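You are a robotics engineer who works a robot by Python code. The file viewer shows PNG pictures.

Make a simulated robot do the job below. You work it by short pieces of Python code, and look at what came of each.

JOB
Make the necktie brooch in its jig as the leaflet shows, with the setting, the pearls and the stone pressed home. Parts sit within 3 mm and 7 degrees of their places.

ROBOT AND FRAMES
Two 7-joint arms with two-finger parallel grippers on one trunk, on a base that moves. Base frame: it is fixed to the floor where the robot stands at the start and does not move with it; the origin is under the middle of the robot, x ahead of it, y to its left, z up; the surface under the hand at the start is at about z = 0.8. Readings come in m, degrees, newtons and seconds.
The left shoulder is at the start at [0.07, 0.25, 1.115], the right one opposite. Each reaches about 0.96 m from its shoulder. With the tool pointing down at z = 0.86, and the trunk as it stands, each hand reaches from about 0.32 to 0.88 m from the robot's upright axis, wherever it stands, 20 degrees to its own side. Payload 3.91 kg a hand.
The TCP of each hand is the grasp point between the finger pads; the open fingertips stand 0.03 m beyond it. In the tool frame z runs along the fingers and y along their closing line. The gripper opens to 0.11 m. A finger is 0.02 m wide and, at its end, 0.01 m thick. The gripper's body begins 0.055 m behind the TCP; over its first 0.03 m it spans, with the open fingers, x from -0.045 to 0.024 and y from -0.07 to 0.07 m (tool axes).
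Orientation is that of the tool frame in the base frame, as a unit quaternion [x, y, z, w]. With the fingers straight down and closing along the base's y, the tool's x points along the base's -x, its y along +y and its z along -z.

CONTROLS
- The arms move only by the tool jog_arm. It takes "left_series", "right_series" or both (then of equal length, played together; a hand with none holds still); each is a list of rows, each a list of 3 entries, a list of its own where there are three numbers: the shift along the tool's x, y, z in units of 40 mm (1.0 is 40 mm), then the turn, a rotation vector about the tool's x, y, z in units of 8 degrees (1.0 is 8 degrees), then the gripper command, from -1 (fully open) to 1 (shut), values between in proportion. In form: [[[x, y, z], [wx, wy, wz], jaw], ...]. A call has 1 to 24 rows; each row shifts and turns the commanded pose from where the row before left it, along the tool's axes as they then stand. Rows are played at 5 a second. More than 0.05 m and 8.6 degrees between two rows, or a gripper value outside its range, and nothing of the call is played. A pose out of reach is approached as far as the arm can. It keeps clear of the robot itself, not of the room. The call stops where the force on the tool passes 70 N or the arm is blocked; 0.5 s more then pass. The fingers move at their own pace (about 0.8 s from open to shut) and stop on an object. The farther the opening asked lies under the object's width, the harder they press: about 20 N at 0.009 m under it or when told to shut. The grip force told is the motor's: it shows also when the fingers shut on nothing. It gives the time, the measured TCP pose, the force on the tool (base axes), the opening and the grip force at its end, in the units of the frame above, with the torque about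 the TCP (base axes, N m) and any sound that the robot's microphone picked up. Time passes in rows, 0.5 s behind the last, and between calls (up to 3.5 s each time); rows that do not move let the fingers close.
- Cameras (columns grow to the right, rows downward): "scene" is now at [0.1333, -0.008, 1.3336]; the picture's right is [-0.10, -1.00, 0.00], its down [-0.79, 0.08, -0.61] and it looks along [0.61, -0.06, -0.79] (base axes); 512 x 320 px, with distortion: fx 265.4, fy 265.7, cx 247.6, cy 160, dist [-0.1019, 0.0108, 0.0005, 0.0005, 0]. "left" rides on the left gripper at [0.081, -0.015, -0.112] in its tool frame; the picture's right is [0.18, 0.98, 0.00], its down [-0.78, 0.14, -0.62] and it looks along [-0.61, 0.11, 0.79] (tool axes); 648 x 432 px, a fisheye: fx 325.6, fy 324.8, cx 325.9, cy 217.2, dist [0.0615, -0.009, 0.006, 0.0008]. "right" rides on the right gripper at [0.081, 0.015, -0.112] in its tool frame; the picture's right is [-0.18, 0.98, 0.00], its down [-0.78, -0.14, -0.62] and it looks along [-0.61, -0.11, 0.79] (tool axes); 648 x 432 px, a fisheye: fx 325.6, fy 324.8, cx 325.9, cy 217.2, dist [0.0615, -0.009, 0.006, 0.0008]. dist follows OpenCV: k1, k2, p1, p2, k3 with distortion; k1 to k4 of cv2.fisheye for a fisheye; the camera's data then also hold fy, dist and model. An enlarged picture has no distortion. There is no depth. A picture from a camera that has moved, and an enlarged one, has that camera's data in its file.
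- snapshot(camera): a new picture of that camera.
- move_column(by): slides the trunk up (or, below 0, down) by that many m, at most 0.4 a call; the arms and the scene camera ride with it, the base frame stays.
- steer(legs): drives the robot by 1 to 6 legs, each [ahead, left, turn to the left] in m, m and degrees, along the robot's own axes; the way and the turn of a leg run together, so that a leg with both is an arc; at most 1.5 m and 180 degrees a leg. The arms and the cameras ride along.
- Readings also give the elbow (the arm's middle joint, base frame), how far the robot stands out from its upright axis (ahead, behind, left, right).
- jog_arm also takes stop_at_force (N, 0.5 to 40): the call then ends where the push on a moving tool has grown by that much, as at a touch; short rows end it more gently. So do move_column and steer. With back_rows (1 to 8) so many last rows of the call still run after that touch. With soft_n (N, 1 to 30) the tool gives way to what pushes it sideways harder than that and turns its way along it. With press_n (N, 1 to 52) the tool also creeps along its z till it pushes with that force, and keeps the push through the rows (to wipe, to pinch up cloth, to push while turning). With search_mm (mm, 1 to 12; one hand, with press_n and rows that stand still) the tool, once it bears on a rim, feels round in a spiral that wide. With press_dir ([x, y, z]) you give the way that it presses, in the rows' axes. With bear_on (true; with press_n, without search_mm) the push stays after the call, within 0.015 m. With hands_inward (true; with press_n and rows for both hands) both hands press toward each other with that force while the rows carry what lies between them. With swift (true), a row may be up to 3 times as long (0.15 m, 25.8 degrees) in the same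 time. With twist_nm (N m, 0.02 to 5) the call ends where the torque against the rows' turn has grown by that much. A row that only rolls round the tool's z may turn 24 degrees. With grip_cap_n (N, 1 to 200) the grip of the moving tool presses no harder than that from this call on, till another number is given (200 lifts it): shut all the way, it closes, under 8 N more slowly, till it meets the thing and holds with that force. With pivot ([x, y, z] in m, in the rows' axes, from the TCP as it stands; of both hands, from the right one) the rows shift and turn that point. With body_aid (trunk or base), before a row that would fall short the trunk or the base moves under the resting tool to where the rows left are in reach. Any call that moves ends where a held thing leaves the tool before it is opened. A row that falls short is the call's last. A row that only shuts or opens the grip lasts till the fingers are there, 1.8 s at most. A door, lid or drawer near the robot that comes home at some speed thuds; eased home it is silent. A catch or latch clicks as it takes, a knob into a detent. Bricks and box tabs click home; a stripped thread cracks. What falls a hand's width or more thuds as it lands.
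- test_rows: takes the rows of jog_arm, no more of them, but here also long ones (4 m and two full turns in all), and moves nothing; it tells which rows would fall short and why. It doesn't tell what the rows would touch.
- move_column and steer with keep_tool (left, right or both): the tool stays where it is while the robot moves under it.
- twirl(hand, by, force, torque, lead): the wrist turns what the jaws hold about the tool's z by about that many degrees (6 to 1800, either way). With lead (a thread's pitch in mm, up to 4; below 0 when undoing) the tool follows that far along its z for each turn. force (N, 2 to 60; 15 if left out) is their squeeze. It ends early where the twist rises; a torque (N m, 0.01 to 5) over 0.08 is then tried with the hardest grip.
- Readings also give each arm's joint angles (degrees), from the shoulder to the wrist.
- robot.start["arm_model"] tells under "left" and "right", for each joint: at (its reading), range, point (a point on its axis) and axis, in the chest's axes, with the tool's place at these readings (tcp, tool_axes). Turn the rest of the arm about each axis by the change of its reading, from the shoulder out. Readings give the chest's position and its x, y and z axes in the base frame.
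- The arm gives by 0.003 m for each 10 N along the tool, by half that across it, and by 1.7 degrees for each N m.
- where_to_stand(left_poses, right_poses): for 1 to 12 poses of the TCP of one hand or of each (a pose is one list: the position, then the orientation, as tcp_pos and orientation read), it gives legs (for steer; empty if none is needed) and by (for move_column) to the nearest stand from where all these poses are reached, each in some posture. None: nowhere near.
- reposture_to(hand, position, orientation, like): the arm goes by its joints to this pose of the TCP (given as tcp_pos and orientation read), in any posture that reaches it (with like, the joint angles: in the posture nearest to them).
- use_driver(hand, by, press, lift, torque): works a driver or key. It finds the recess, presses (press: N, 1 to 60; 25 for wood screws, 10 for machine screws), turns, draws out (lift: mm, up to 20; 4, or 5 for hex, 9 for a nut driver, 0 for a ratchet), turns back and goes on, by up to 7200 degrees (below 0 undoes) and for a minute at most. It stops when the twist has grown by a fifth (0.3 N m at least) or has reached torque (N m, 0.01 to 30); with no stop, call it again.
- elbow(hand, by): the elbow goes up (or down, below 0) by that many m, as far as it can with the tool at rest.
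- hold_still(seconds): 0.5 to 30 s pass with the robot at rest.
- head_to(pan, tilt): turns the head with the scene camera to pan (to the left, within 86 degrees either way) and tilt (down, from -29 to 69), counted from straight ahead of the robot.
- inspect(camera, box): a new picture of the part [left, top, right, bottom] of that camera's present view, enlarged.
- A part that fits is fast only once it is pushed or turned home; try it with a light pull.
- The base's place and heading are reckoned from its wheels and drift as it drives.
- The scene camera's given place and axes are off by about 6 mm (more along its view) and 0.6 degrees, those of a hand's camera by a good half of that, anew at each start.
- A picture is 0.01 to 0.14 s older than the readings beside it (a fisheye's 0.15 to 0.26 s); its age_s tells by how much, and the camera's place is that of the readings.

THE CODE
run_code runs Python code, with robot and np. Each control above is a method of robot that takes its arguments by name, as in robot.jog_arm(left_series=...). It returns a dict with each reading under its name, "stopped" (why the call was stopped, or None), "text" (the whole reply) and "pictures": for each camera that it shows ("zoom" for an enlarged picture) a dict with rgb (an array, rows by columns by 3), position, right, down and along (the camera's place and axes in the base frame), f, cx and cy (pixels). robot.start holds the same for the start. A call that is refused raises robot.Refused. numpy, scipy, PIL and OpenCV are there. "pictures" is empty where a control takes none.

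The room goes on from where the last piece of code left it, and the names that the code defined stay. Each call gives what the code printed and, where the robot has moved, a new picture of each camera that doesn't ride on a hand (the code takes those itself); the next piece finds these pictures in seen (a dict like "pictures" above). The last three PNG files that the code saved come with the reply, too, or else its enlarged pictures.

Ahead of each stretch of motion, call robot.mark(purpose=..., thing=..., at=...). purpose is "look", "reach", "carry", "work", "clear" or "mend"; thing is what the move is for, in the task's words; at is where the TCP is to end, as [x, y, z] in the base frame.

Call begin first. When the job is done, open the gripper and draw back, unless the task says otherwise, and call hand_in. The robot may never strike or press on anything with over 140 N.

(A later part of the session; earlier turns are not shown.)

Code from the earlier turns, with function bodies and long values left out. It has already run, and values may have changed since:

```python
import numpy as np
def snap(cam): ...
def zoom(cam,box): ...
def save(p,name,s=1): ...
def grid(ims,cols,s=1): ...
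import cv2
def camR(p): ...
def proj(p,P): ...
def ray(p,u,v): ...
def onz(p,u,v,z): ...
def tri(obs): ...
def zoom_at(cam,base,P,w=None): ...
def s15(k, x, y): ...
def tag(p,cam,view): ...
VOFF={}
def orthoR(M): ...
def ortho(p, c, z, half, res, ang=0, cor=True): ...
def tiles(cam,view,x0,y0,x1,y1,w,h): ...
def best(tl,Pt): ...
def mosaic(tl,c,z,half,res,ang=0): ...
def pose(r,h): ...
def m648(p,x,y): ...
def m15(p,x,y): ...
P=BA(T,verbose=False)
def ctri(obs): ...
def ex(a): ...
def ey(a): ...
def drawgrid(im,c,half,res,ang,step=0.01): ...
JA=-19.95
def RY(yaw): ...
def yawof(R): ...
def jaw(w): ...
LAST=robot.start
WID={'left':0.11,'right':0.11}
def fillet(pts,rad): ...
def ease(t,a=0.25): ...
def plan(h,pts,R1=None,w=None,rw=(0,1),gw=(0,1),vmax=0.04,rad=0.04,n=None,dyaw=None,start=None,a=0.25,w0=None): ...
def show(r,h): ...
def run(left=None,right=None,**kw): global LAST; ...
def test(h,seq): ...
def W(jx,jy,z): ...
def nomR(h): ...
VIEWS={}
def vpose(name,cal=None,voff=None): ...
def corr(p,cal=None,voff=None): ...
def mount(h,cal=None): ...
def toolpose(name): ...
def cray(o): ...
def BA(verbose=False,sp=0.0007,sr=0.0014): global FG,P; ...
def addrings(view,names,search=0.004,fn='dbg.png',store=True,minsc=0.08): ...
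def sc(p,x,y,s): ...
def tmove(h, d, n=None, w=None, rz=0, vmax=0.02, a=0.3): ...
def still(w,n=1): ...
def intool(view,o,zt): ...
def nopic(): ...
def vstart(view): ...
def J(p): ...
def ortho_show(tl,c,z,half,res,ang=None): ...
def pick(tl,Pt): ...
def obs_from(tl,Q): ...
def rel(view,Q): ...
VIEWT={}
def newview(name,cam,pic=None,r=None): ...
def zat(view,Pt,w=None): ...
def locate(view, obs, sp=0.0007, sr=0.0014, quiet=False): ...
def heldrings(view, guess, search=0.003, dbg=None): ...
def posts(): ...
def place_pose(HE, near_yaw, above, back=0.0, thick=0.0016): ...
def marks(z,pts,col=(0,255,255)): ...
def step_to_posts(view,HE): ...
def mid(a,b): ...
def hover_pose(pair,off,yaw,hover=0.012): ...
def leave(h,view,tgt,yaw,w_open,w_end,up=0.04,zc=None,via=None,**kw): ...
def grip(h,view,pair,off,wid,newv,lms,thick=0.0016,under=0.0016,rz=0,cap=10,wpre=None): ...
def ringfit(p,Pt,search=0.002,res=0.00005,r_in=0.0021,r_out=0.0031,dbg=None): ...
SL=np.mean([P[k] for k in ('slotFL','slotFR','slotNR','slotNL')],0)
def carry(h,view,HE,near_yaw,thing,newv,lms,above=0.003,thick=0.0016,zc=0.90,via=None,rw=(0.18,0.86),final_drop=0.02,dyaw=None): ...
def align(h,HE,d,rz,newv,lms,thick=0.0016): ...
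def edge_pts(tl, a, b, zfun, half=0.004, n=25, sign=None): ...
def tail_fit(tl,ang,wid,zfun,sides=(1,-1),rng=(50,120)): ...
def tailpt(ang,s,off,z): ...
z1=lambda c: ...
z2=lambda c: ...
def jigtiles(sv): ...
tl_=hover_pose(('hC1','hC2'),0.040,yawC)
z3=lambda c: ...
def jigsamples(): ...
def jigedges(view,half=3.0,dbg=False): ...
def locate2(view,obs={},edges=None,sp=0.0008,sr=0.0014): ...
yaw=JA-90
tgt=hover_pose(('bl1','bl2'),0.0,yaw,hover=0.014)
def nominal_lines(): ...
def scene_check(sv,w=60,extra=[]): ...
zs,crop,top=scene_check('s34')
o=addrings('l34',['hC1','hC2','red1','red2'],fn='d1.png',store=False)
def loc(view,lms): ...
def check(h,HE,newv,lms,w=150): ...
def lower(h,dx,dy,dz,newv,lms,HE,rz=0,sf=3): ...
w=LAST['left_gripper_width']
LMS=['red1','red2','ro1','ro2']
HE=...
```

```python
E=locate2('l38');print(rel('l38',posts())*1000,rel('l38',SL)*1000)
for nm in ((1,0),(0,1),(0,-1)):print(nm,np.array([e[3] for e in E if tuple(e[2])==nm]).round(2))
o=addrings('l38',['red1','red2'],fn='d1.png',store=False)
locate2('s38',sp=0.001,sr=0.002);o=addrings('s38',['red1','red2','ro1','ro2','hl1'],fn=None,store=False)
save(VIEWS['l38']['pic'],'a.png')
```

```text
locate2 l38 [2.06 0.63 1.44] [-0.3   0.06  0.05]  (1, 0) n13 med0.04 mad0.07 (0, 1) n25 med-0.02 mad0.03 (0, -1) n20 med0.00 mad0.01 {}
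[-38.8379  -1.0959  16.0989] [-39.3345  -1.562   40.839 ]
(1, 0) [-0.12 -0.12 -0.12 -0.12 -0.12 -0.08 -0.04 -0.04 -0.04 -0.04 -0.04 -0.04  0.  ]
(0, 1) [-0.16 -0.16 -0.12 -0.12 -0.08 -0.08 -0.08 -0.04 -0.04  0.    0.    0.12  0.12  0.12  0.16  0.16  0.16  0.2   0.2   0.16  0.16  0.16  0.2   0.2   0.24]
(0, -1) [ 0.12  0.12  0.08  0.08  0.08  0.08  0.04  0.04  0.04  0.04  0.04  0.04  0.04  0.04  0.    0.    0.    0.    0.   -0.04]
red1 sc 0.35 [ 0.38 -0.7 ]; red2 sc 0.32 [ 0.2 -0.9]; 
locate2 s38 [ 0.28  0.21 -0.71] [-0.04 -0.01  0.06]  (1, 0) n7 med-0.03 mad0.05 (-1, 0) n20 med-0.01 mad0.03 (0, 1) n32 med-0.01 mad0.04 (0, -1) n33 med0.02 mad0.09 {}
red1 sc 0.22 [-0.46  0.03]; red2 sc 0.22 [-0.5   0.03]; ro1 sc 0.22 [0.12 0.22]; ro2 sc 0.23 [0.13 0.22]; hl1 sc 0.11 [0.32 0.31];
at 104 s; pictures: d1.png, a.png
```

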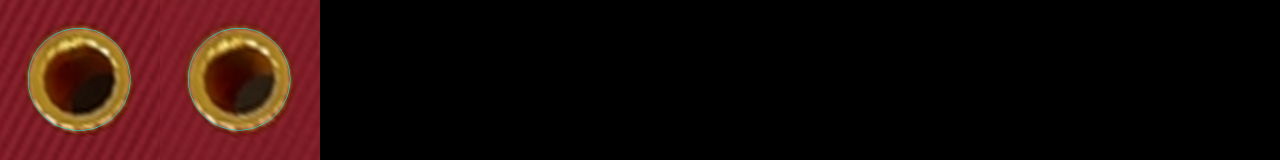

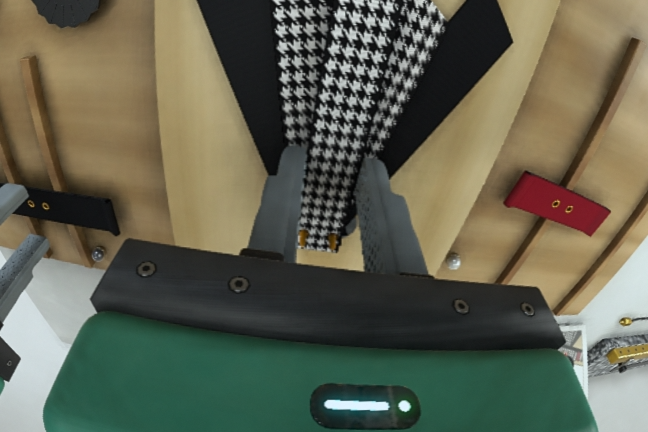

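```python
a=snap('left');b=VIEWS['l38']['pic'];print(a['position'],b['position'],a['along'],b['along'],a['age_s'],b['age_s'])
print(np.abs(a['rgb'].astype(int)-b['rgb']).mean())
newview('l38b','left');E=locate2('l38b');E=locate2('l38b')
for nm in ((1,0),(0,1),(0,-1)):print(nm,np.array([e[3] for e in E if tuple(e[2])==nm]).round(2))
print(rel('l38b',posts())*1000,rel('l38b',SL)*1000)
o=addrings('l38b',['red1','red2'],fn=None,store=False)
print(LAST['text'][-700:])
z=zat('l38b',SL+[0,0,0.018],120);save(marks(z,[P['pL'],P['pR']])[108:540],'a.png')
```

```text
[ 0.4857 -0.0362  0.9818] [ 0.4857 -0.0362  0.9818] [ 0.6092 -0.1038 -0.7863] [ 0.6092 -0.1038 -0.7863] 0.17 0.17
8.50135388088706
locate2 l38b [ 1.12 -0.17  1.28] [-0.   -0.04  0.03]  (1, 0) n3 med-0.02 mad0.00 (0, 1) n26 med-0.01 mad0.02 (0, -1) n20 med0.00 mad0.01 {}
locate2 l38b [1.94 0.82 1.43] [-0.34  0.05  0.04]  (1, 0) n13 med0.03 mad0.06 (0, 1) n25 med-0.02 mad0.03 (0, -1) n20 med-0.01 mad0.03 {}
(1, 0) [-1.32 -1.28 -1.2  -1.16 -1.12 -1.04 -0.68 -0.64 -0.6  -0.52 -0.48 -0.44 -0.36]
(0, 1) [ 0.    0.    0.    0.    0.    0.    0.    0.    0.   -0.04 -0.04  0.08  0.08  0.04  0.04  0.08  0.04  0.08  0.04 -0.04 -0.04 -0.04 -0.04 -0.04 -0.04]
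(0, -1) [ 0.   -0.04  0.   -0.04 -0.04  0.    0.    0.    0.    0.   -0.08 -0.08 -0.04 -0.04 -0.04 -0.04 -0.04 -0.04  0.    0.  ]
[-38.9552  -1.1246  16.1356] [-39.4402  -1.5758  40.8762]
red1 sc 0.35 [ 0.26 -0.73]; red2 sc 0.33 [ 0.07 -0.95]; 
57.2]
left_elbow: [0.4645, 0.3093, 1.075]
right_tcp_pos: [0.5625, -0.2779, 0.8609]
right_orientation: [0.818, 0.575, 0.001, -0.003]
right_ft_force: [-0.4, -0.5, 0.1]
right_ft_torque: [0.0, 0.01, 0.02]
right_gripper_width: 0.0377
right_grasp_force: 0.2
right_joint angles: [77.4, 53.4, -83.8, 106.1, -98.3, 88.1, -17.7]
right_elbow: [0.3183, -0.5593, 1.0675]
left joints allow a turn about the tool's z of: [220.0, -120.0]
trunk travel left (down, up): [-0.553, 0.387]
robot x, y, heading: [-0.0037, -0.0013, 0.0]
stands out: [0.628, 0.29, 0.368, 0.636]
chest position: [0.0048, -0.002, 1.1206]
chest axes: [[1.0, 0.0, -0.0042], [0.0, 1.0, 0.0013], [0.0042, -0.0013, 1.0]]
head pan, tilt: [-5.6, 52.3]
at 104 s; pictures: a.png
```

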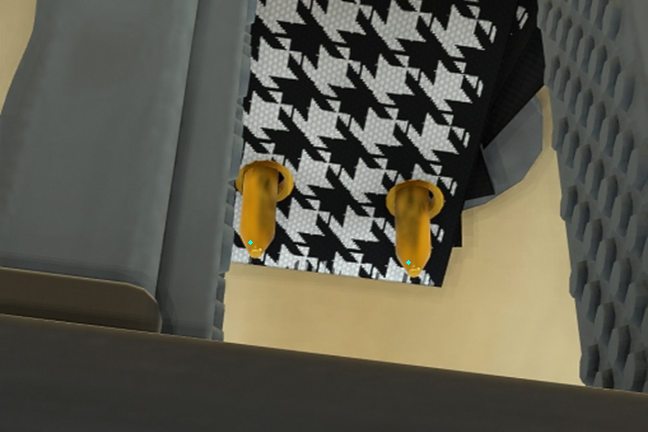

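```python
_je=jigedges
def bodyfree(cam,u,v,m=7):
    if cam=='left': return u<100 or u>575 or v<238+(u-125)*50/415-m
    if cam=='right': return u<105 or u>570 or v<279-(u-140)*49/383-m
    return True
def jigedges(view,half=3.0):
    b=corr(VIEWS[view]['pic']);cam=VIEWS[view]['cam']
    return [e for e in _je(view,half) if bodyfree(cam,*proj(b,W(*e[1],SL[2]))[0])]
VOFF.pop('l38b');loc('l38b',['red1','red2']);print(rel('l38b',posts())*1000)
e=P['red2']-P['red1'];yawRed=np.degrees(np.arctan2(e[1],e[0]))-180;print(yawRed)
tgt=W(-31,228,0.90)
robot.mark(purpose='clear',thing='checked tail, centre',at=tgt.tolist())
s=toolpose('l38b');rows=still(0.033,1);WID['left']=0.033
rows+=plan('left',[s[0]+[0,0,0.04],tgt+[0,0,0.01],tgt],yawRed,w=0.035,start=s,rw=(0.25,1),vmax=0.038,rad=0.025,a=0.2)
r=run(left=rows)
zs,crop,top=scene_check('s39');save(grid([top,crop],2),'b.png')
newview('r39','right');o=addrings('r39',['bl1','bl2','ro1','ro2'],fn=None,store=False);locate('r39',o)
print([rel('r39',P[k])*1000 for k in ('bl1','bl2')])
save(VIEWS['r39']['pic'],'a.png')
```

```text
red1 sc 0.35 [-1.93 -1.15]; red2 sc 0.32 [-2.03 -1.32]; 
locate2 l38b [0.74 0.02 1.3 ] [-0.02 -0.03  0.03]  (0, 1) n24 med-0.00 mad0.02 (0, -1) n19 med-0.01 mad0.01 {'red1': 0.04, 'red2': 0.01}
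[-39.8754  -0.6652  16.0283]
-117.18701864508006
left t 108.2 pos [0.6567 0.1603 0.8988] yaw -117.74 tilt [ 0.02 -0.26] F [0.4, -0.4, 0.8] w 0.0339 g 0.0 stop None q [86.8, 32.7, -88.6, 86.6, 87.2, -89.0, -63.9]
   > left joints allow a turn about the tool's z of: [100.0, -230.0]
locate2 s39 [ 0.   -0.08 -1.21] [-0.02 -0.06  0.05]  (1, 0) n24 med0.01 mad0.05 (-1, 0) n21 med-0.01 mad0.03 (0, 1) n32 med0.03 mad0.06 (0, -1) n33 med0.03 mad0.07 {}
bl1 sc 0.37 [-0.27  1.27]; bl2 sc 0.43 [-0.29  1.25]; ro1 sc 0.29 [-0.21  1.02]; ro2 sc 0.29 [-0.17  1.  ]; 
locate r39 [ 0.34 -0.99  0.28] [-0.04 -0.02 -0.01] res mm {'bl1': 0.01, 'bl2': 0.03, 'ro1': 0.02, 'ro2': 0.03}
[array([-7.5551, -1.0481, 41.3369]), array([ 8.4398, -0.9865, 41.3646])]
at 108 s; pictures: scene, b.png, a.png
```

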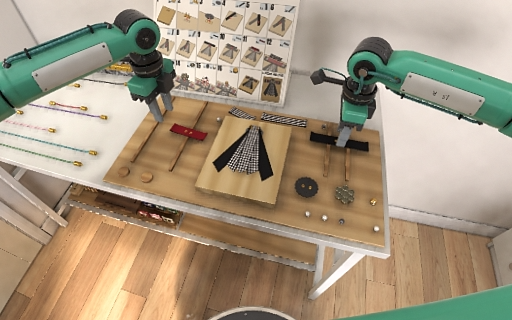

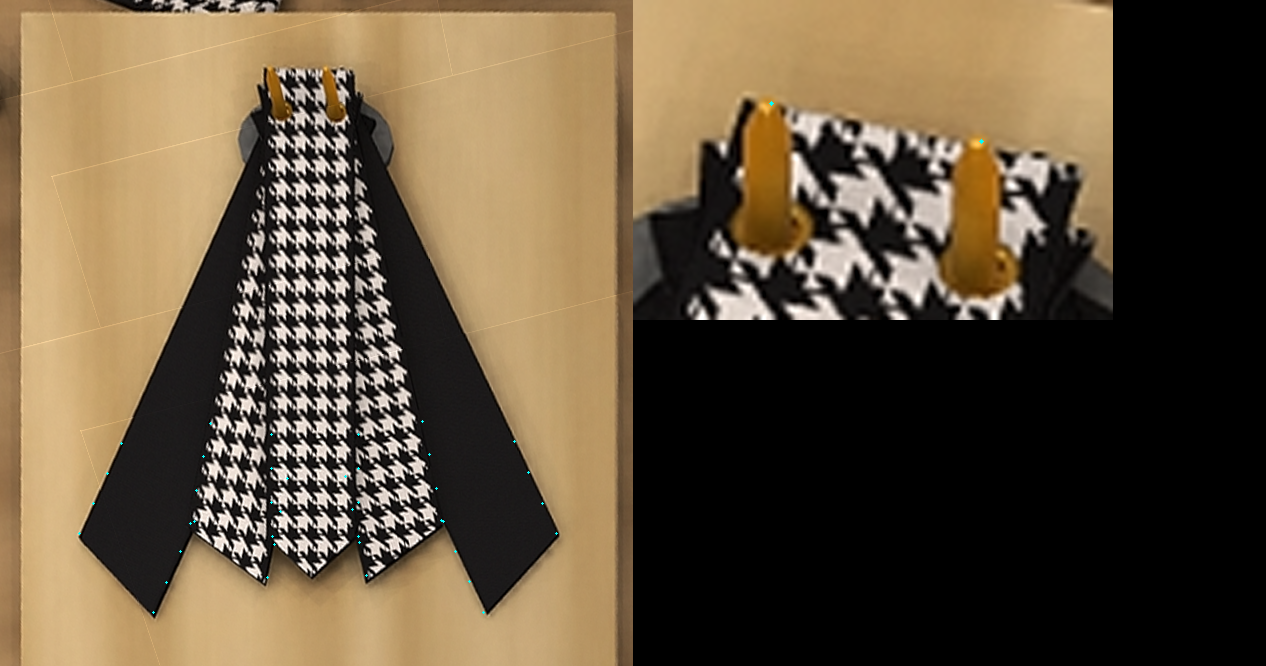

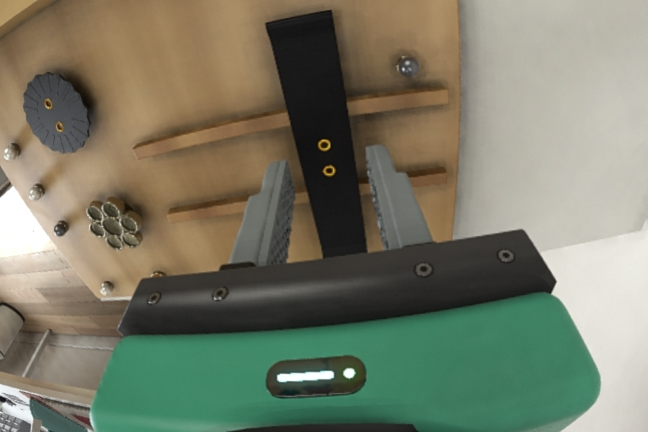

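```python
P['pL']=W(-0.45,8.8,P['pL'][2]);P['pR']=W(-0.45,-7.2,P['pR'][2])
HE,dbg=grip('right','r39',('bl1','bl2'),0.0,0.030,'r40',['ro1','ro2'],thick=0.0025,under=0.0005)
w=LAST['right_gripper_width'];LMR=['hl1','hl2','hs1','hs2']
if 0.028<w<0.031 and abs(np.linalg.norm(HE[0]-HE[1])-0.016)<0.0003:
    HE,d,rz=carry('right','r40',HE,-110,'black loop','r41',LMR,thick=0.0025,final_drop=0.015)
    if np.linalg.norm(d[:2])<0.006 and abs(rz)<2: HE,d,rz=align('right',HE,d,rz,'r42',LMR,thick=0.0025)
```

```text
move [ 0.4424 -1.0173 15.3508]
right t 110.1 pos [ 0.5634 -0.2785  0.8447] yaw -109.79 tilt [-0.04  0.25] F [0.1, 0.2, 0.4] w 0.0297 g 10.6 stop None q [76.5, 53.3, -84.7, 105.9, -99.3, 86.6, -17.8]
   > right joints allow a turn about the tool's z of: [190.0, -150.0]
ro1 sc 0.28 [-0.01  0.82]; ro2 sc 0.29 [-0.    0.81]; 
locate r40 [-0.09 -0.66 -0.08] [-0.02 -0.    0.02] res mm {'ro1': 0.01, 'ro2': 0.01}
map [[-7.5506 -0.2962 25.0951]
 [ 8.4441 -0.2161 25.145 ]]
held [[-6.79, 0.04, 25.1], [9.24, 0.05, 25.14]] spacing 16.03
10 rows to [ 0.6059 -0.0649  0.8863] -109.92138321699754
right t 112.5 pos [ 0.6061 -0.0638  0.8879] yaw -109.79 tilt [-0.04  0.25] F [1.1, -0.1, -0.5] w 0.0297 g 10.5 stop None q [81.8, 24.4, -84.3, 92.1, -97.5, 92.3, -3.1]
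   > right joints allow a turn about the tool's z of: [180.0, -160.0]
hl1 sc 0.33 [0.14 3.27]; hl2 sc 0.35 [0.11 2.99]; hs1 sc 0.37 [-0.28  1.68]; hs2 sc 0.38 [-0.15  1.8 ]; 
locate2 r41 [-0.11 -0.21  0.83] [-0.38 -0.03 -0.03]  (1, 0) n15 med-0.06 mad0.03 (-1, 0) n1 med0.12 mad0.00 (0, 1) n22 med-0.01 mad0.07 {'hl1': 0.2, 'hl2': 0.21, 'hs1': 0.06, 'hs2': 0.08}
held [[-6.79, 0.04, 25.1], [9.24, 0.04, 25.14]] spacing 16.02
step [-0.54  0.84  8.09] rz 0.12
right t 113.6 pos [ 0.6061 -0.0645  0.8814] yaw -109.79 tilt [-0.04  0.25] F [1.2, 0.0, 0.4] w 0.0297 g 10.1 stop None q [81.4, 24.5, -84.5, 92.0, -97.9, 91.9, -3.3]
   > right joints allow a turn about the tool's z of: [180.0, -160.0]
hl1 sc 0.34 [-0.45  0.31]; hl2 sc 0.36 [-0.44  0.29]; hs1 sc 0.39 [-0.42  0.02]; hs2 sc 0.41 [-0.39  0.04]; 
locate2 r42 [ 1.6  -0.17  0.63] [0.05 0.42 0.08]  (1, 0) n14 med-0.03 mad0.01 (-1, 0) n2 med-0.04 mad0.00 (0, 1) n22 med0.01 mad0.05 {'hl1': 0.09, 'hl2': 0.08, 'hs1': 0.04, 'hs2': 0.02}
held [[-6.8, 0.05, 25.1], [9.23, 0.05, 25.14]] spacing 16.02
step [-0.89 -0.33  1.98] rz 0.18
at 114 s; pictures: scene, a.png
```

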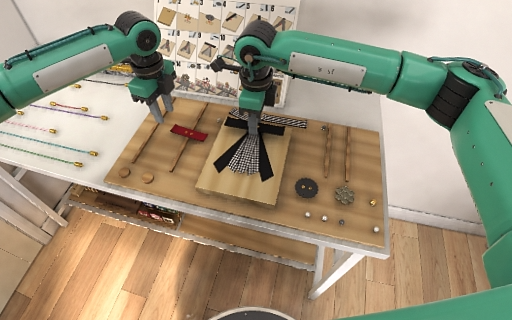

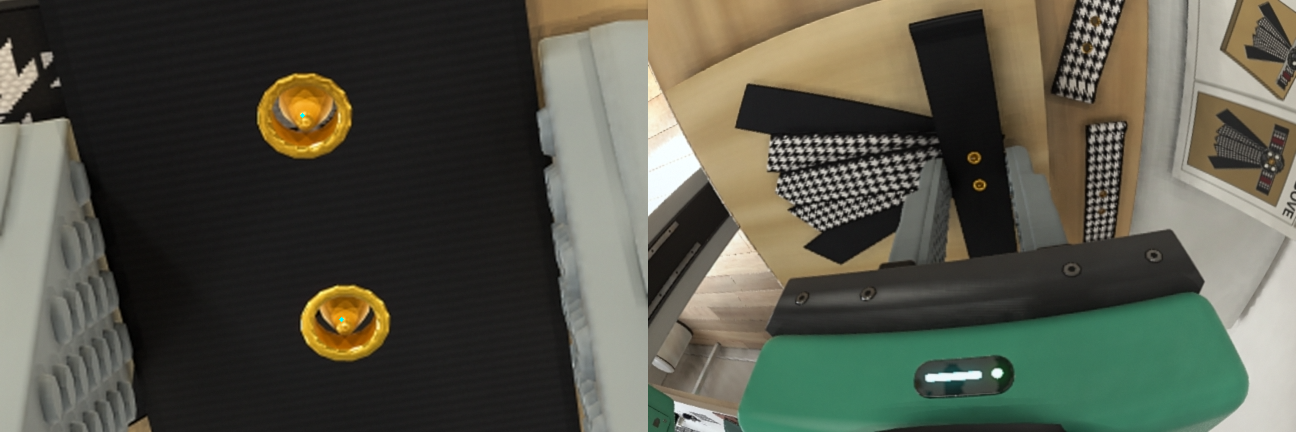

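```python
z=zat('r42',posts(),80)
VOFF.pop('r42');o=addrings('r42',LMR,fn=None,store=False);locate('r42',o);print(rel('r42',posts())*1000)
E=jigedges('r42')
for nm in ((1,0),(-1,0),(0,1),(0,-1)):print(nm,np.array([e[3] for e in E if tuple(e[2])==nm]).round(2))
save(marks(z,[P['pL'],P['pR']])[108:540],'a.png')
```

```text
hl1 sc 0.34 [-0.45  0.31]; hl2 sc 0.35 [-0.45  0.29]; hs1 sc 0.39 [-0.42  0.02]; hs2 sc 0.38 [-0.4   0.04]; 
locate r42 [0.28 0.07 0.3 ] [-0.02 -0.01  0.03] res mm {'hl1': 0.02, 'hl2': 0.02, 'hs1': 0.01, 'hs2': 0.02}
[ 0.3249  0.0757 26.5303]
(1, 0) [-0.28 -0.28 -0.28 -0.24 -0.32 -0.2  -0.2  -0.24 -0.2  -0.2  -0.2  -0.2  -0.16 -0.16]
(-1, 0) [-2.48 -2.48]
(0, 1) [ 0.4   0.16  0.16  0.2   0.16  0.12  0.12  0.12  0.12  0.12  0.08  0.08  0.08  0.04  0.04  0.    0.    0.   -0.04 -0.04 -0.04 -0.08]
(0, -1) []
at 114 s; pictures: a.png
```

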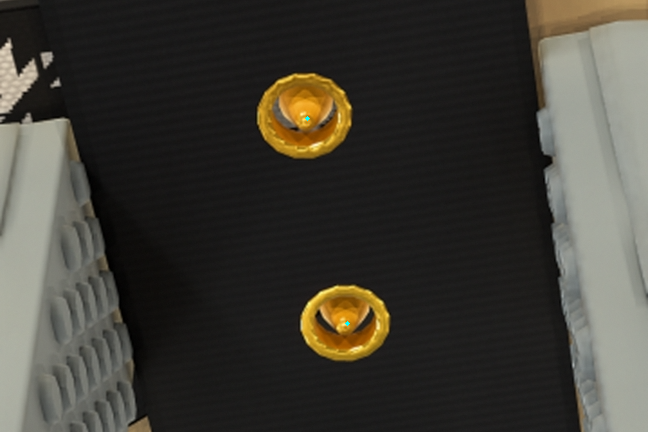

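```python
_je2=jigedges
def jigedges(view,half=3.0):
    E=_je2(view,half);out=[]
    for nm in ((1,0),(-1,0),(0,1),(0,-1)):
        g=[e for e in E if tuple(e[2])==nm]
        if len(g)>=5 and not(nm==(-1,0) and VIEWS[view]['cam']!='scene'):out+=g
    return out
z=lower('right',-0.0008,0.0,0.0102,'r43',LMR,HE)
```

```text
right t 115.0 pos [ 0.6059 -0.0642  0.8704] yaw -109.79 tilt [-0.04  0.25] F [0.1, 0.4, 0.3] w 0.0297 g 10.2 stop None q [80.5, 24.6, -85.0, 91.8, -98.7, 91.1, -3.5]
   > right joints allow a turn about the tool's z of: [180.0, -160.0]
hl1 sc 0.33 [-0.22  1.55]; hl2 sc 0.36 [-0.24  1.42]; hs1 sc 0.39 [-0.54  0.53]; hs2 sc 0.39 [-0.41  0.56]; 
locate2 r43 [ 0.31 -0.2   1.27] [-0.02  0.04  0.02]  (1, 0) n14 med-0.06 mad0.03 (0, 1) n21 med0.01 mad0.06 {'hl1': 0.1, 'hl2': 0.11, 'hs1': 0.02, 'hs2': 0.11}
tips [ 9.371  -0.0575 16.2531] [-6.6288 -0.1034 16.1641] jig z 40.943152797933685
held [[-6.79, 0.05, 25.1], [9.24, 0.05, 25.14]] spacing 16.03
at 115 s; pictures: scene, a.png
```

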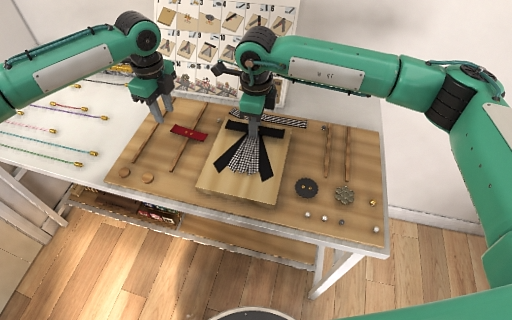

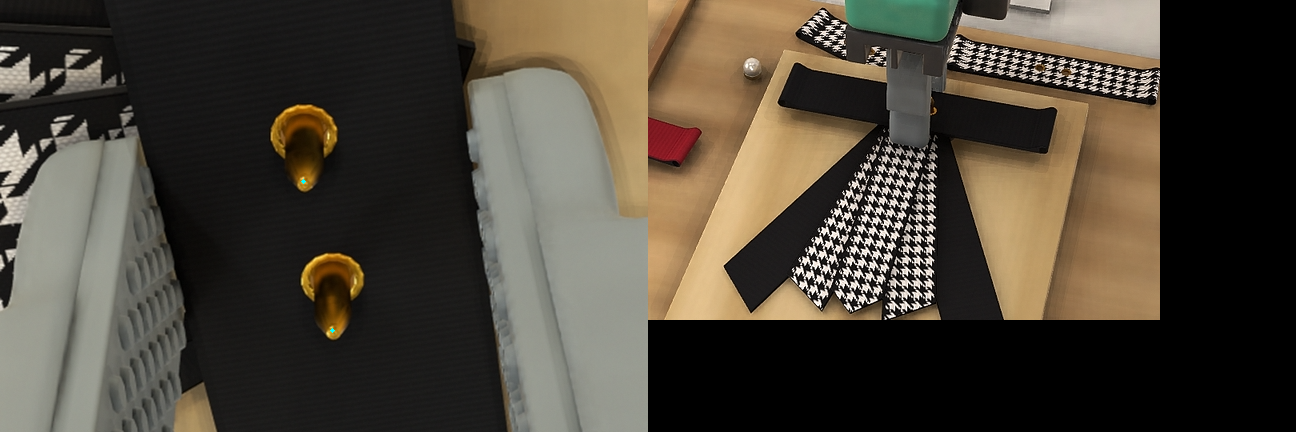

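```python
e=P['hl2']-P['hl1'];yaw=np.degrees(np.arctan2(e[1],e[0]))-180;print(yaw)
tgt=hover_pose(('hl1','hl2'),0.0,yaw,hover=0.012)
robot.mark(purpose='reach',thing='long checked loop',at=(tgt-[0,0,0.013]).tolist())
s=toolpose('r43');rows=still(0.036,1);WID['right']=0.036
rows+=plan('right',[np.r_[s[0][:2],0.897],np.r_[tgt[:2],0.897],tgt],yaw,w=0.034,start=s,vmax=0.025,rad=0.02)
r=run(right=rows)
newview('r44','right');loc('r44',LMR)
print([rel('r44',P[k])*1000 for k in ('hl1','hl2')])
zs,crop,top=scene_check('s44');save(grid([top,crop,VIEWS['r44']['pic']['rgb']],3),'b.png')
```

```text
-109.75124257845943
right t 117.6 pos [ 0.6619 -0.1541  0.8524] yaw -110.20 tilt [ 0.2  -0.28] F [0.9, 0.5, 0.1] w 0.0344 g 0.0 stop None q [79.7, 30.6, -84.8, 84.0, -99.3, 89.0, -16.8]
   > right joints allow a turn about the tool's z of: [190.0, -150.0]
hl1 sc 0.39 [0.73 0.94]; hl2 sc 0.34 [0.72 0.73]; hs1 not in view
hs2 not in view

locate2 r44 [-0.12 -0.91 -0.35] [0.   0.28 0.13]  (1, 0) n14 med-0.03 mad0.03 (0, -1) n30 med-0.01 mad0.03 {'hl1': 0.08, 'hl2': 0.19}
[array([-5.4904, -0.7155, 41.0382]), array([10.5005, -0.8084, 40.9336])]
locate2 s44 [ 0.06  0.07 -0.95] [-0.03 -0.04  0.06]  (1, 0) n25 med-0.01 mad0.05 (-1, 0) n21 med-0.01 mad0.02 (0, 1) n32 med-0.02 mad0.04 (0, -1) n33 med0.02 mad0.05 {}
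at 118 s; pictures: scene, b.png
```

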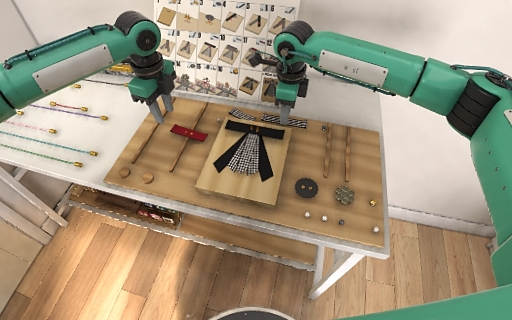

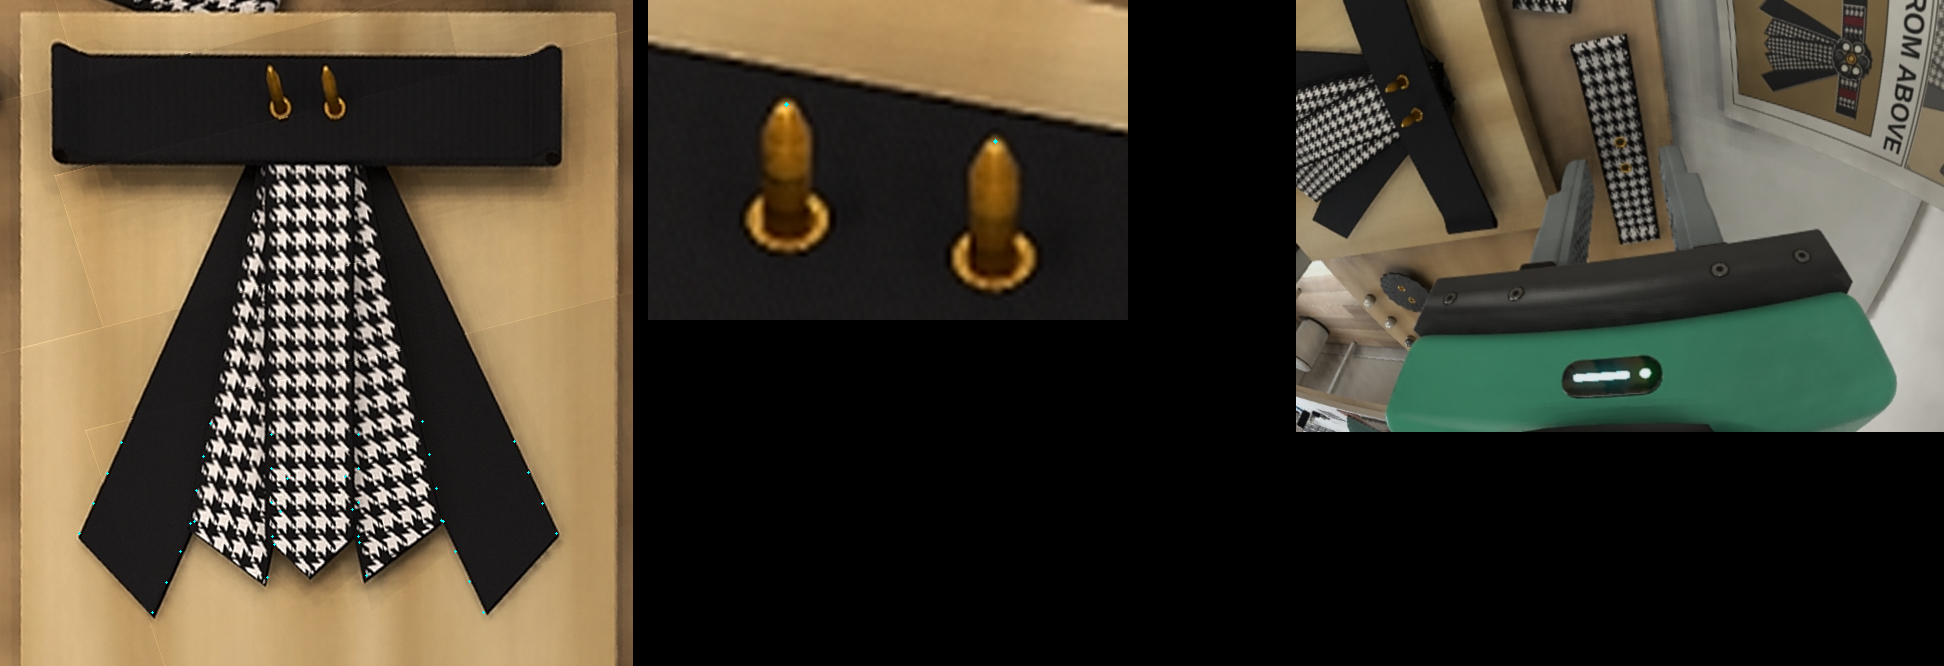

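```python
LEAF2=tag(zoom('right',[420,0,580,130]),'right','r44')
def grip_flat(h,view,pair,wid,newv,lms,thick=0.0025,rz=0):
    d=(rel(view,P[pair[0]])+rel(view,P[pair[1]]))/2;dz=d[2]+thick-0.030;print('move',d[:2]*1000,dz*1000)
    rows=tmove(h,[d[0],d[1],0.004],n=2,rz=rz)+tmove(h,[0,0,dz-0.007],n=2,a=0.05)+tmove(h,[0,0,0.0055],n=3,a=0.05)
    run(**{h:rows},stop_at_force=2)
    run(**{h:tmove(h,[0,0,-0.0002],n=1)+still(wid-0.014,1)},grip_cap_n=10)
    newview(newv,h);o=addrings(newv,lms,fn=None,store=False) if lms else {}
    if o:locate(newv,o)
    g=[rel(newv,P[k]) for k in pair];print('map',np.array(g)*1000)
    g=[np.r_[x[:2],0.0301-thick] for x in g]
    HE,ob=heldrings(newv,g);p,R=toolpose(newv)
    save(zat(newv,p+R@[0,0,0.027],140),'a.png',0.7)
    return HE
o=addrings('r44',['hl1','hl2','ro1','ro2'],fn=None,store=False);locate('r44',o)
HE=grip_flat('right','r44',('hl1','hl2'),0.026,'r45',['ro1','ro2'],rz=-0.3)
save(np.rot90(LEAF2['rgb']),'b.png')
```

```text
hl1 sc 0.38 [ 0.09 -0.02]; hl2 sc 0.37 [ 0.04 -0.21]; ro1 sc 0.21 [ 1.07 -0.84]; ro2 sc 0.24 [ 1.1  -0.75]; 
locate r44 [-0.21 -0.13  1.28] [-0.02  0.08  0.02] res mm {'hl1': 0.03, 'hl2': 0.03, 'ro1': 0.02, 'ro2': 0.03}
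move [ 1.6551 -0.7789] 14.999651439088616
right t 119.6 pos [ 0.6621 -0.1524  0.8394] yaw -109.54 tilt [ 0.04 -0.25] F [-0.6, -0.7, 1.6] w 0.0344 g 0.1 stop stopped in row 7 (right hand): the force on the tool changed by as much as was asked; the commanded pose now lies on the row's line, as far along as the tool got q [78.7, 30.4, -85.3, 83.6, -100.0, 87.9, -17.3]
   > right joints allow a turn about the tool's z of: [190.0, -150.0]
   > stopped in row 7 (right hand): the force on the tool changed by as much as was asked; the commanded pose now lies on the row's line, as far along as the tool got
right t 120.5 pos [ 0.662  -0.1522  0.8394] yaw -109.54 tilt [-0.05 -0.32] F [0.0, 0.2, 0.2] w 0.0263 g 9.5 stop None q [78.7, 30.3, -85.3, 83.6, -99.9, 88.0, -17.4]
   > right joints allow a turn about the tool's z of: [190.0, -150.0]
ro1 sc 0.18 [-0.73 -0.39]; ro2 sc 0.22 [-0.78 -0.48]; 
locate r45 [ 0.05  0.14 -0.26] [ 0.01 -0.02 -0.01] res mm {'ro1': 0.02, 'ro2': 0.02}
map [[-8.6441  0.1337 27.3367]
 [ 7.3471  0.1678 27.2435]]
held [[-8.57, -0.06, 27.6], [7.49, -0.06, 27.6]] spacing 16.06
at 121 s; pictures: scene, a.png, b.png
```

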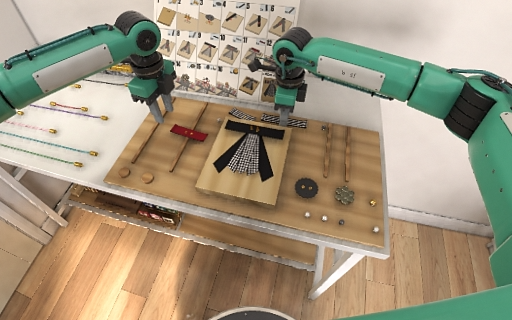

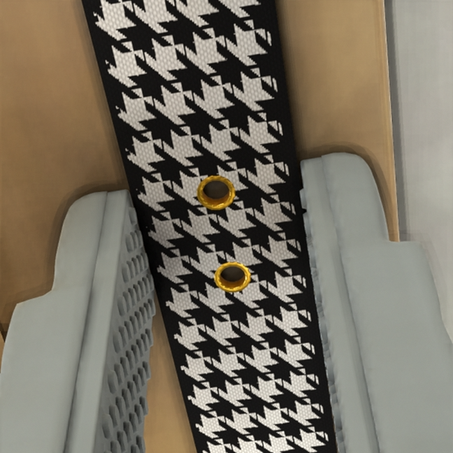

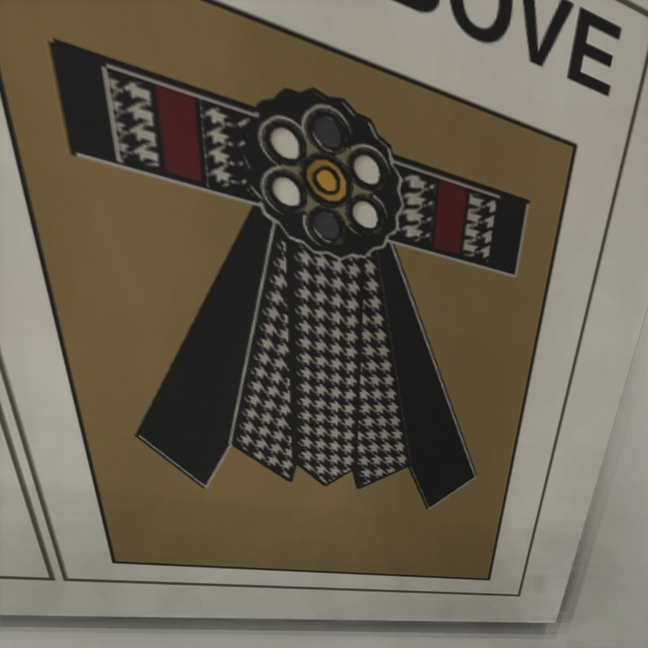

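```python
HE,ob=heldrings('r45',[np.r_[x[:2],0.0273] for x in HE])
LMR=['hs1','hs2']
HE,d,rz=carry('right','r45',HE,-110,'long checked loop','r46',LMR,thick=0.0025,final_drop=0.013,rw=(0.1,0.9))
if np.linalg.norm(d[:2])<0.006 and abs(rz)<2: HE,d,rz=align('right',HE,d,rz,'r47',LMR,thick=0.0025)
```

```text
held [[-8.38, -0.04, 27.3], [7.65, -0.03, 27.3]] spacing 16.03
6 rows to [ 0.6065 -0.0634  0.8885] -109.91681525155391
right t 122.1 pos [ 0.6071 -0.0626  0.8877] yaw -110.20 tilt [0.03 0.16] F [1.0, 0.1, 0.0] w 0.0263 g 10.1 stop None q [81.5, 24.2, -83.8, 91.9, -98.0, 92.6, -2.8]
   > right joints allow a turn about the tool's z of: [180.0, -160.0]
hs1 sc 0.36 [-0.28  1.44]; hs2 sc 0.39 [-0.11  1.64]; 
locate2 r46 [-0.21 -0.66  2.55] [-0.06  0.04  0.03]  (1, 0) n15 med-0.03 mad0.03 (0, 1) n23 med-0.02 mad0.07 {'hs1': 0.1, 'hs2': 0.16}
held [[-8.32, 0.0, 27.3], [7.7, -0.02, 27.3]] spacing 16.03
step [-0.24 -0.32  7.22] rz -0.13
right t 123.1 pos [ 0.6056 -0.064   0.8834] yaw -110.20 tilt [0.03 0.16] F [-0.4, 0.2, 0.8] w 0.0263 g 10.1 stop None q [81.2, 24.3, -84.0, 92.1, -98.3, 92.3, -2.7]
   > right joints allow a turn about the tool's z of: [180.0, -160.0]
hs1 sc 0.38 [-0.25  0.23]; hs2 sc 0.39 [-0.11  0.36]; 
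locate2 r47 [-0.03  0.19  1.4 ] [-0.03  0.03  0.04]  (1, 0) n17 med-0.01 mad0.02 (0, 1) n23 med-0.02 mad0.05 {'hs1': 0.07, 'hs2': 0.15}
held [[-8.34, -0.0, 27.3], [7.69, -0.02, 27.3]] spacing 16.03
step [0.01 0.74 2.01] rz -0.14
at 123 s; pictures: scene, a.png
```

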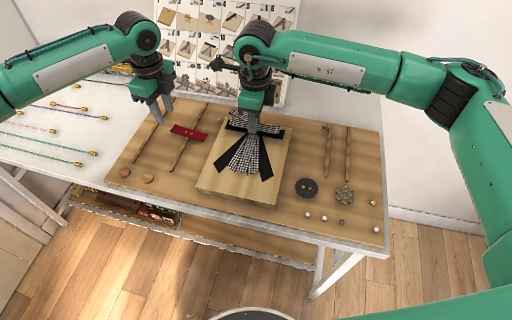

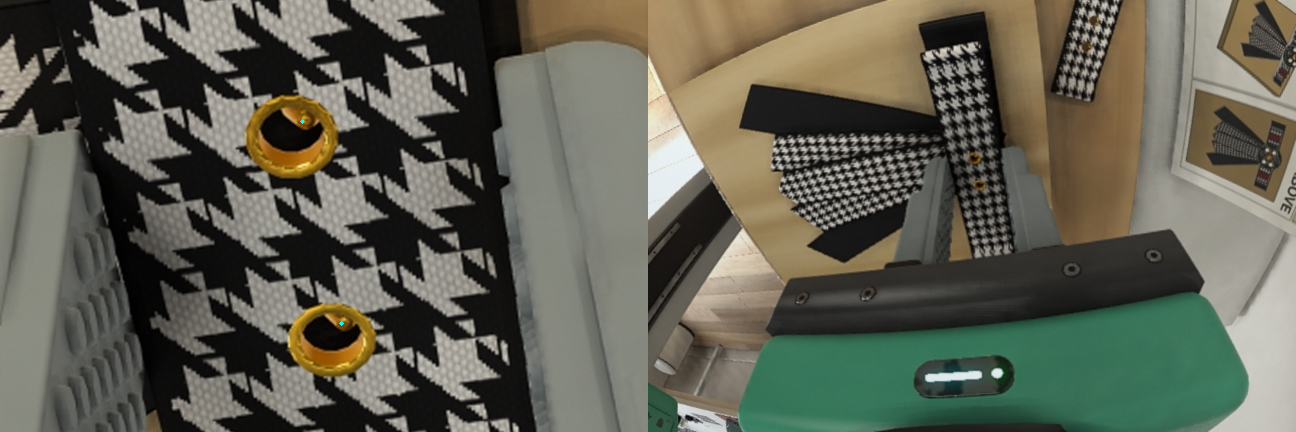

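```python
z=lower('right',0.0,0.00075,0.0102,'r48',LMR,HE,rz=-0.1)
```

```text
right t 124.5 pos [ 0.6069 -0.0626  0.8748] yaw -109.63 tilt [0.03 0.16] F [-0.2, 0.2, -0.4] w 0.0263 g 9.5 stop None q [80.5, 24.4, -84.4, 91.8, -98.8, 91.6, -3.5]
   > right joints allow a turn about the tool's z of: [180.0, -160.0]
hs1 sc 0.37 [0.14 0.02]; hs2 sc 0.39 [0.17 0.01]; 
locate2 r48 [ 0.04  0.   -0.03] [-0.01  0.04  0.04]  (1, 0) n16 med-0.03 mad0.02 (0, 1) n21 med-0.01 mad0.05 {'hs1': 0.08, 'hs2': 0.12}
tips [ 8.0058  0.5819 18.8179] [-7.9938  0.5039 18.7238] jig z 43.50608459366831
held [[-8.34, -0.0, 27.3], [7.69, -0.03, 27.3]] spacing 16.04
at 125 s; pictures: scene, a.png
```

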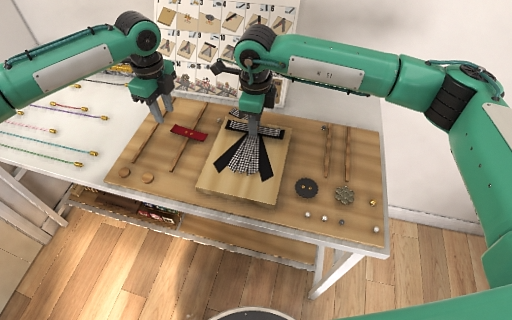

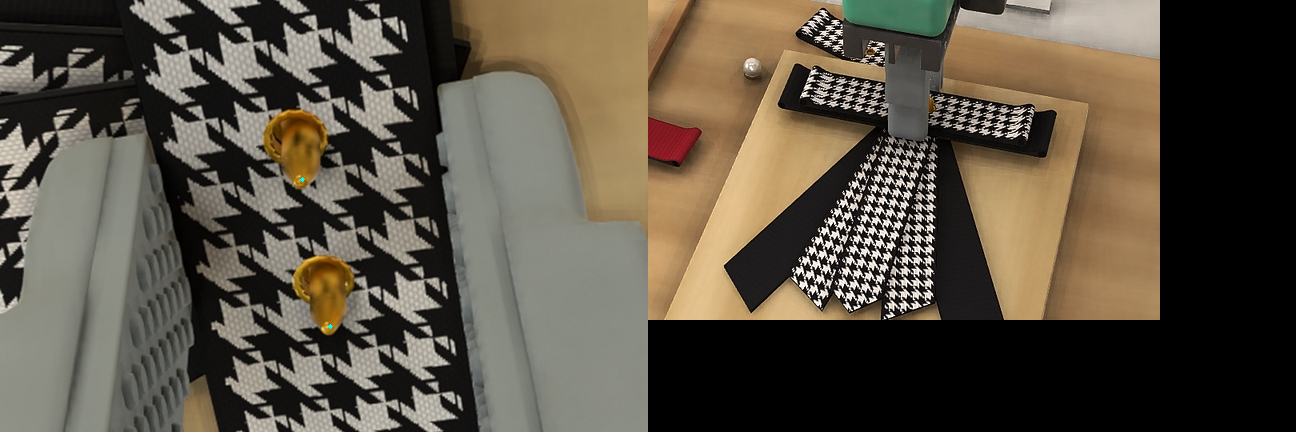

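```python
e=P['ro1']-P['ro2'];yawRo=np.degrees(np.arctan2(e[1],e[0]))-90;print(yawRo)
tr=hover_pose(('ro1','ro2'),0.0,yawRo,hover=0.014);tl_=hover_pose(('red1','red2'),0.0,yawRed,hover=0.012)
robot.mark(purpose='reach',thing='red loop',at=(tl_-[0,0,0.013]).tolist())
rr=leave('right','r48',tr,yawRo,0.032,0.062,up=0.028);n=len(rr)
ll=still(WID['left'],n-7)+plan('left',[tl_+[0,0,0.03],tl_],yawRed,w=0.034,n=7,rad=0.04)
r=run(left=ll,right=rr)
newview('l49','left');o=addrings('l49',['red1','red2','hs1','hs2'],fn=None,store=False);locate('l49',o)
print([rel('l49',P[k])*1000 for k in ('red1','red2')])
zs,crop,top=scene_check('s49');save(grid([top,crop,VIEWS['l49']['pic']['rgb']],3),'b.png')
```

```text
-20.129958809322247
left t 129.7 pos [0.6346 0.1072 0.8591] yaw -117.23 tilt [ 0.02 -0.26] F [1.2, -0.3, 0.2] w 0.0339 g 0.0 stop None q [83.8, 27.8, -90.5, 88.2, 84.5, -86.1, -56.6]
   > left joints allow a turn about the tool's z of: [110.0, -230.0]
   > right joints allow a turn about the tool's z of: [260.0, -90.0]
right t 129.7 pos [ 0.4391 -0.1614  0.8604] yaw -20.28 tilt [ 0.21 -0.15] F [0.1, 0.5, 0.6] w 0.0625 g 0.2 stop None q [78.9, 45.9, -88.7, 126.8, -100.6, 89.4, -78.8]
   > left joints allow a turn about the tool's z of: [110.0, -230.0]
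   > right joints allow a turn about the tool's z of: [260.0, -90.0]
red1 sc 0.22 [0.7  1.15]; red2 sc 0.30 [0.74 1.18]; hs1 sc 0.00 [2.5  4.84]; hs2 sc 0.00 [-4.11  2.92]; 
locate l49 [-0.61 -0.88  0.32] [-0.03  0.02 -0.  ] res mm {'red1': 0.03, 'red2': 0.06}
[array([-5.8994,  0.664 , 40.4917]), array([10.1241,  0.683 , 40.4355])]
locate2 s49 [ 0.08  0.47 -0.91] [-0.04 -0.04  0.02]  (1, 0) n24 med-0.01 mad0.05 (-1, 0) n21 med-0.00 mad0.03 (0, 1) n32 med0.01 mad0.01 (0, -1) n19 med0.02 mad0.03 {}
at 130 s; pictures: scene, b.png
```

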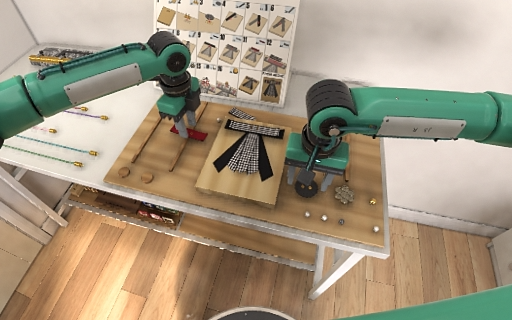

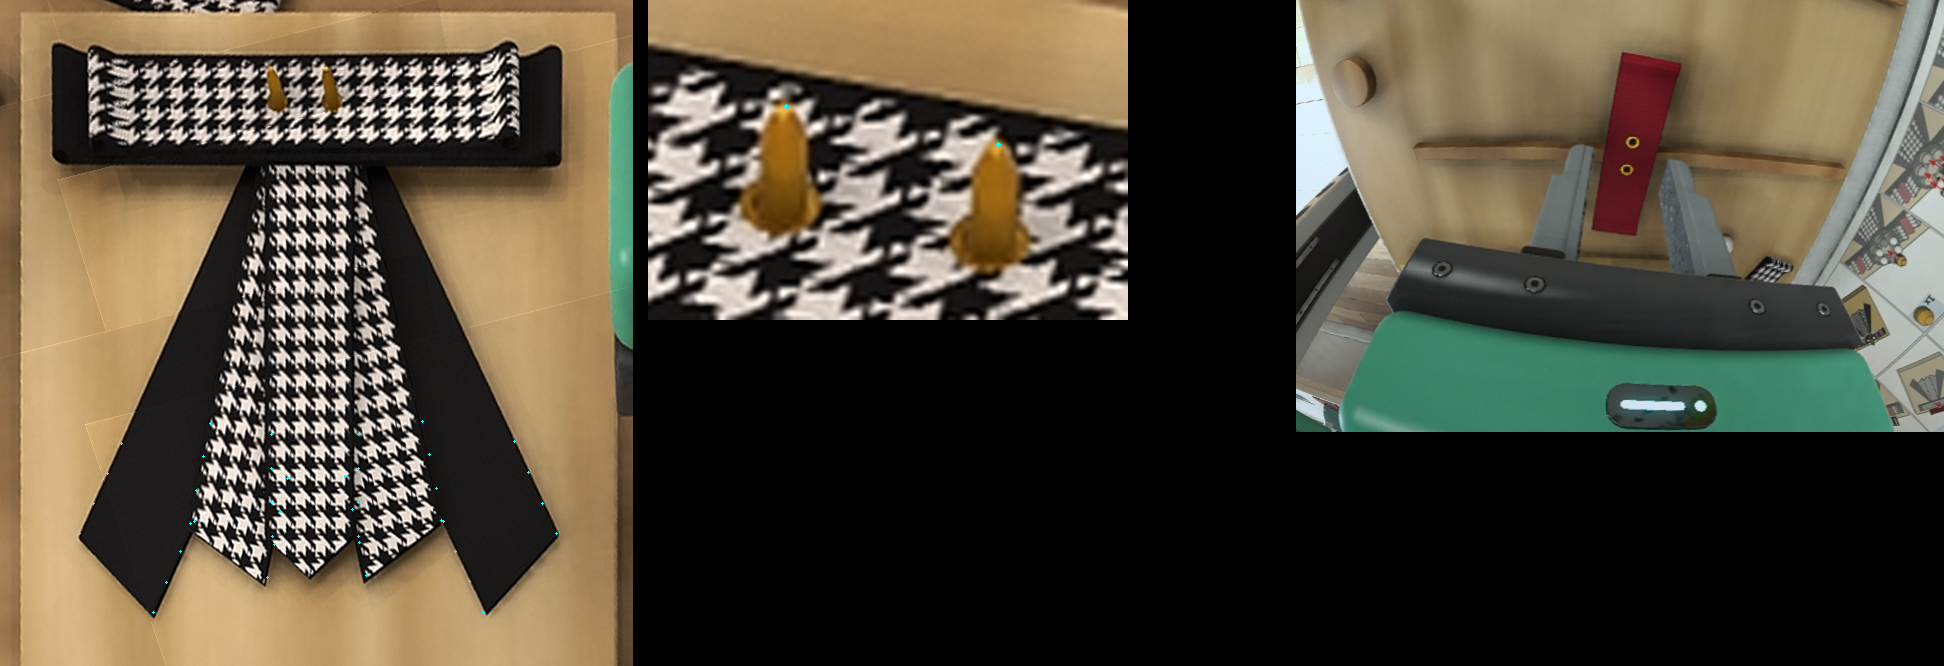

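```python
P['pL']=W(-0.45,8.95,P['pL'][2]);P['pR']=W(-0.45,-7.05,P['pR'][2])
HE=grip_flat('left','l49',('red1','red2'),0.026,'l50',[])
```

```text
move [2.1124 0.6735] 12.963595551554484
left t 131.8 pos [0.6362 0.1082 0.8471] yaw -117.23 tilt [ 0.02 -0.26] F [-0.5, 0.3, 0.3] w 0.0339 g 0.0 stop stopped in row 7 (left hand): the force on the tool changed by as much as was asked; the commanded pose now lies on the row's line, as far along as the tool got q [82.8, 27.8, -90.8, 87.6, 83.7, -85.3, -57.0]
   > left joints allow a turn about the tool's z of: [110.0, -230.0]
   > stopped in row 7 (left hand): the force on the tool changed by as much as was asked; the commanded pose now lies on the row's line, as far along as the tool got
left t 132.8 pos [0.6363 0.1085 0.8473] yaw -117.07 tilt [-0.2  -0.12] F [-0.1, 0.6, 0.2] w 0.0262 g 10.3 stop None q [82.8, 27.8, -90.7, 87.5, 83.8, -85.4, -57.1]
   > left joints allow a turn about the tool's z of: [110.0, -230.0]
map [[-9.1339 -0.1878 27.8618]
 [ 6.8895 -0.1486 27.825 ]]
held [[-9.55, -0.07, 27.6], [6.61, -0.2, 27.6]] spacing 16.17
at 133 s; pictures: scene, a.png
```

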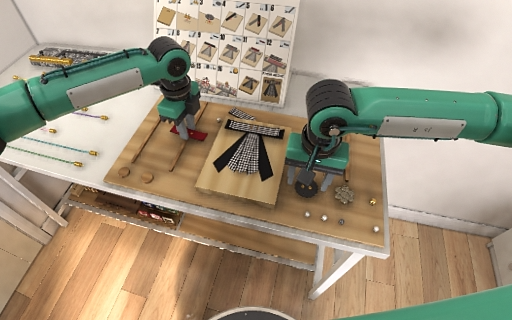

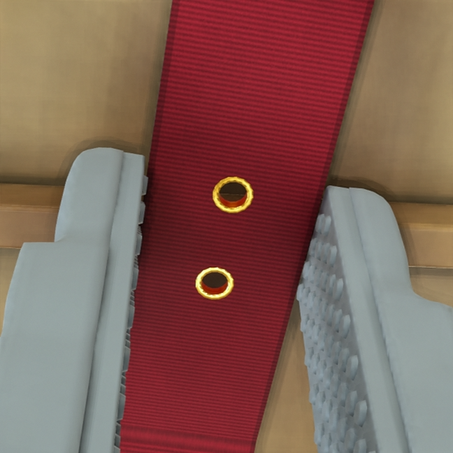

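```python
HE,ob=heldrings('l50',[np.r_[x[:2],0.0273] for x in HE])
LMS=['hs1','hs2']
HE,d,rz=carry('left','l50',HE,-110,'red loop','l51',LMS,thick=0.0025,final_drop=0.01,rw=(0.15,0.9))
if np.linalg.norm(d[:2])<0.006 and abs(rz)<2: HE,d,rz=align('left',HE,d,rz,'l52',LMS,thick=0.0025)
```

```text
held [[-9.36, -0.11, 27.3], [6.78, -0.24, 27.3]] spacing 16.15
8 rows to [ 0.607  -0.0624  0.8885] -110.41956387875379
left t 134.9 pos [ 0.606  -0.0606  0.8873] yaw -110.87 tilt [ 0.45 -0.25] F [0.2, 0.5, 0.5] w 0.0262 g 10.1 stop None q [86.0, 8.1, -89.5, 80.4, 85.6, -88.8, -38.5]
   > left joints allow a turn about the tool's z of: [130.0, -210.0]
hs1 sc 0.37 [1.42 1.14]; hs2 sc 0.38 [1.43 1.08]; 
locate2 l51 [-0.73 -1.38 -0.88] [-0.02  0.07  0.02]  (1, 0) n14 med-0.02 mad0.02 {'hs1': 0.04, 'hs2': 0.11}
held [[-9.37, -0.11, 27.3], [6.79, -0.23, 27.3]] spacing 16.16
step [0.77 1.97 3.85] rz -0.36
left t 135.9 pos [ 0.6069 -0.0629  0.887 ] yaw -110.36 tilt [ 0.22 -0.12] F [0.7, -0.4, 0.7] w 0.0262 g 10.0 stop None q [85.8, 7.7, -89.5, 79.5, 85.6, -88.9, -38.4]
   > left joints allow a turn about the tool's z of: [130.0, -210.0]
hs1 sc 0.37 [-1.07  0.62]; hs2 sc 0.38 [-1.1  0.7]; 
locate2 l52 [ 1.18 -0.7  -0.15] [-0.02  0.01  0.04]  (1, 0) n13 med-0.02 mad0.02 {'hs1': 0.07, 'hs2': 0.05}
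held [[-9.36, -0.1, 27.3], [6.79, -0.22, 27.3]] spacing 16.15
step [ 0.43 -1.15  3.51] rz 0.16
at 136 s; pictures: scene, a.png
```

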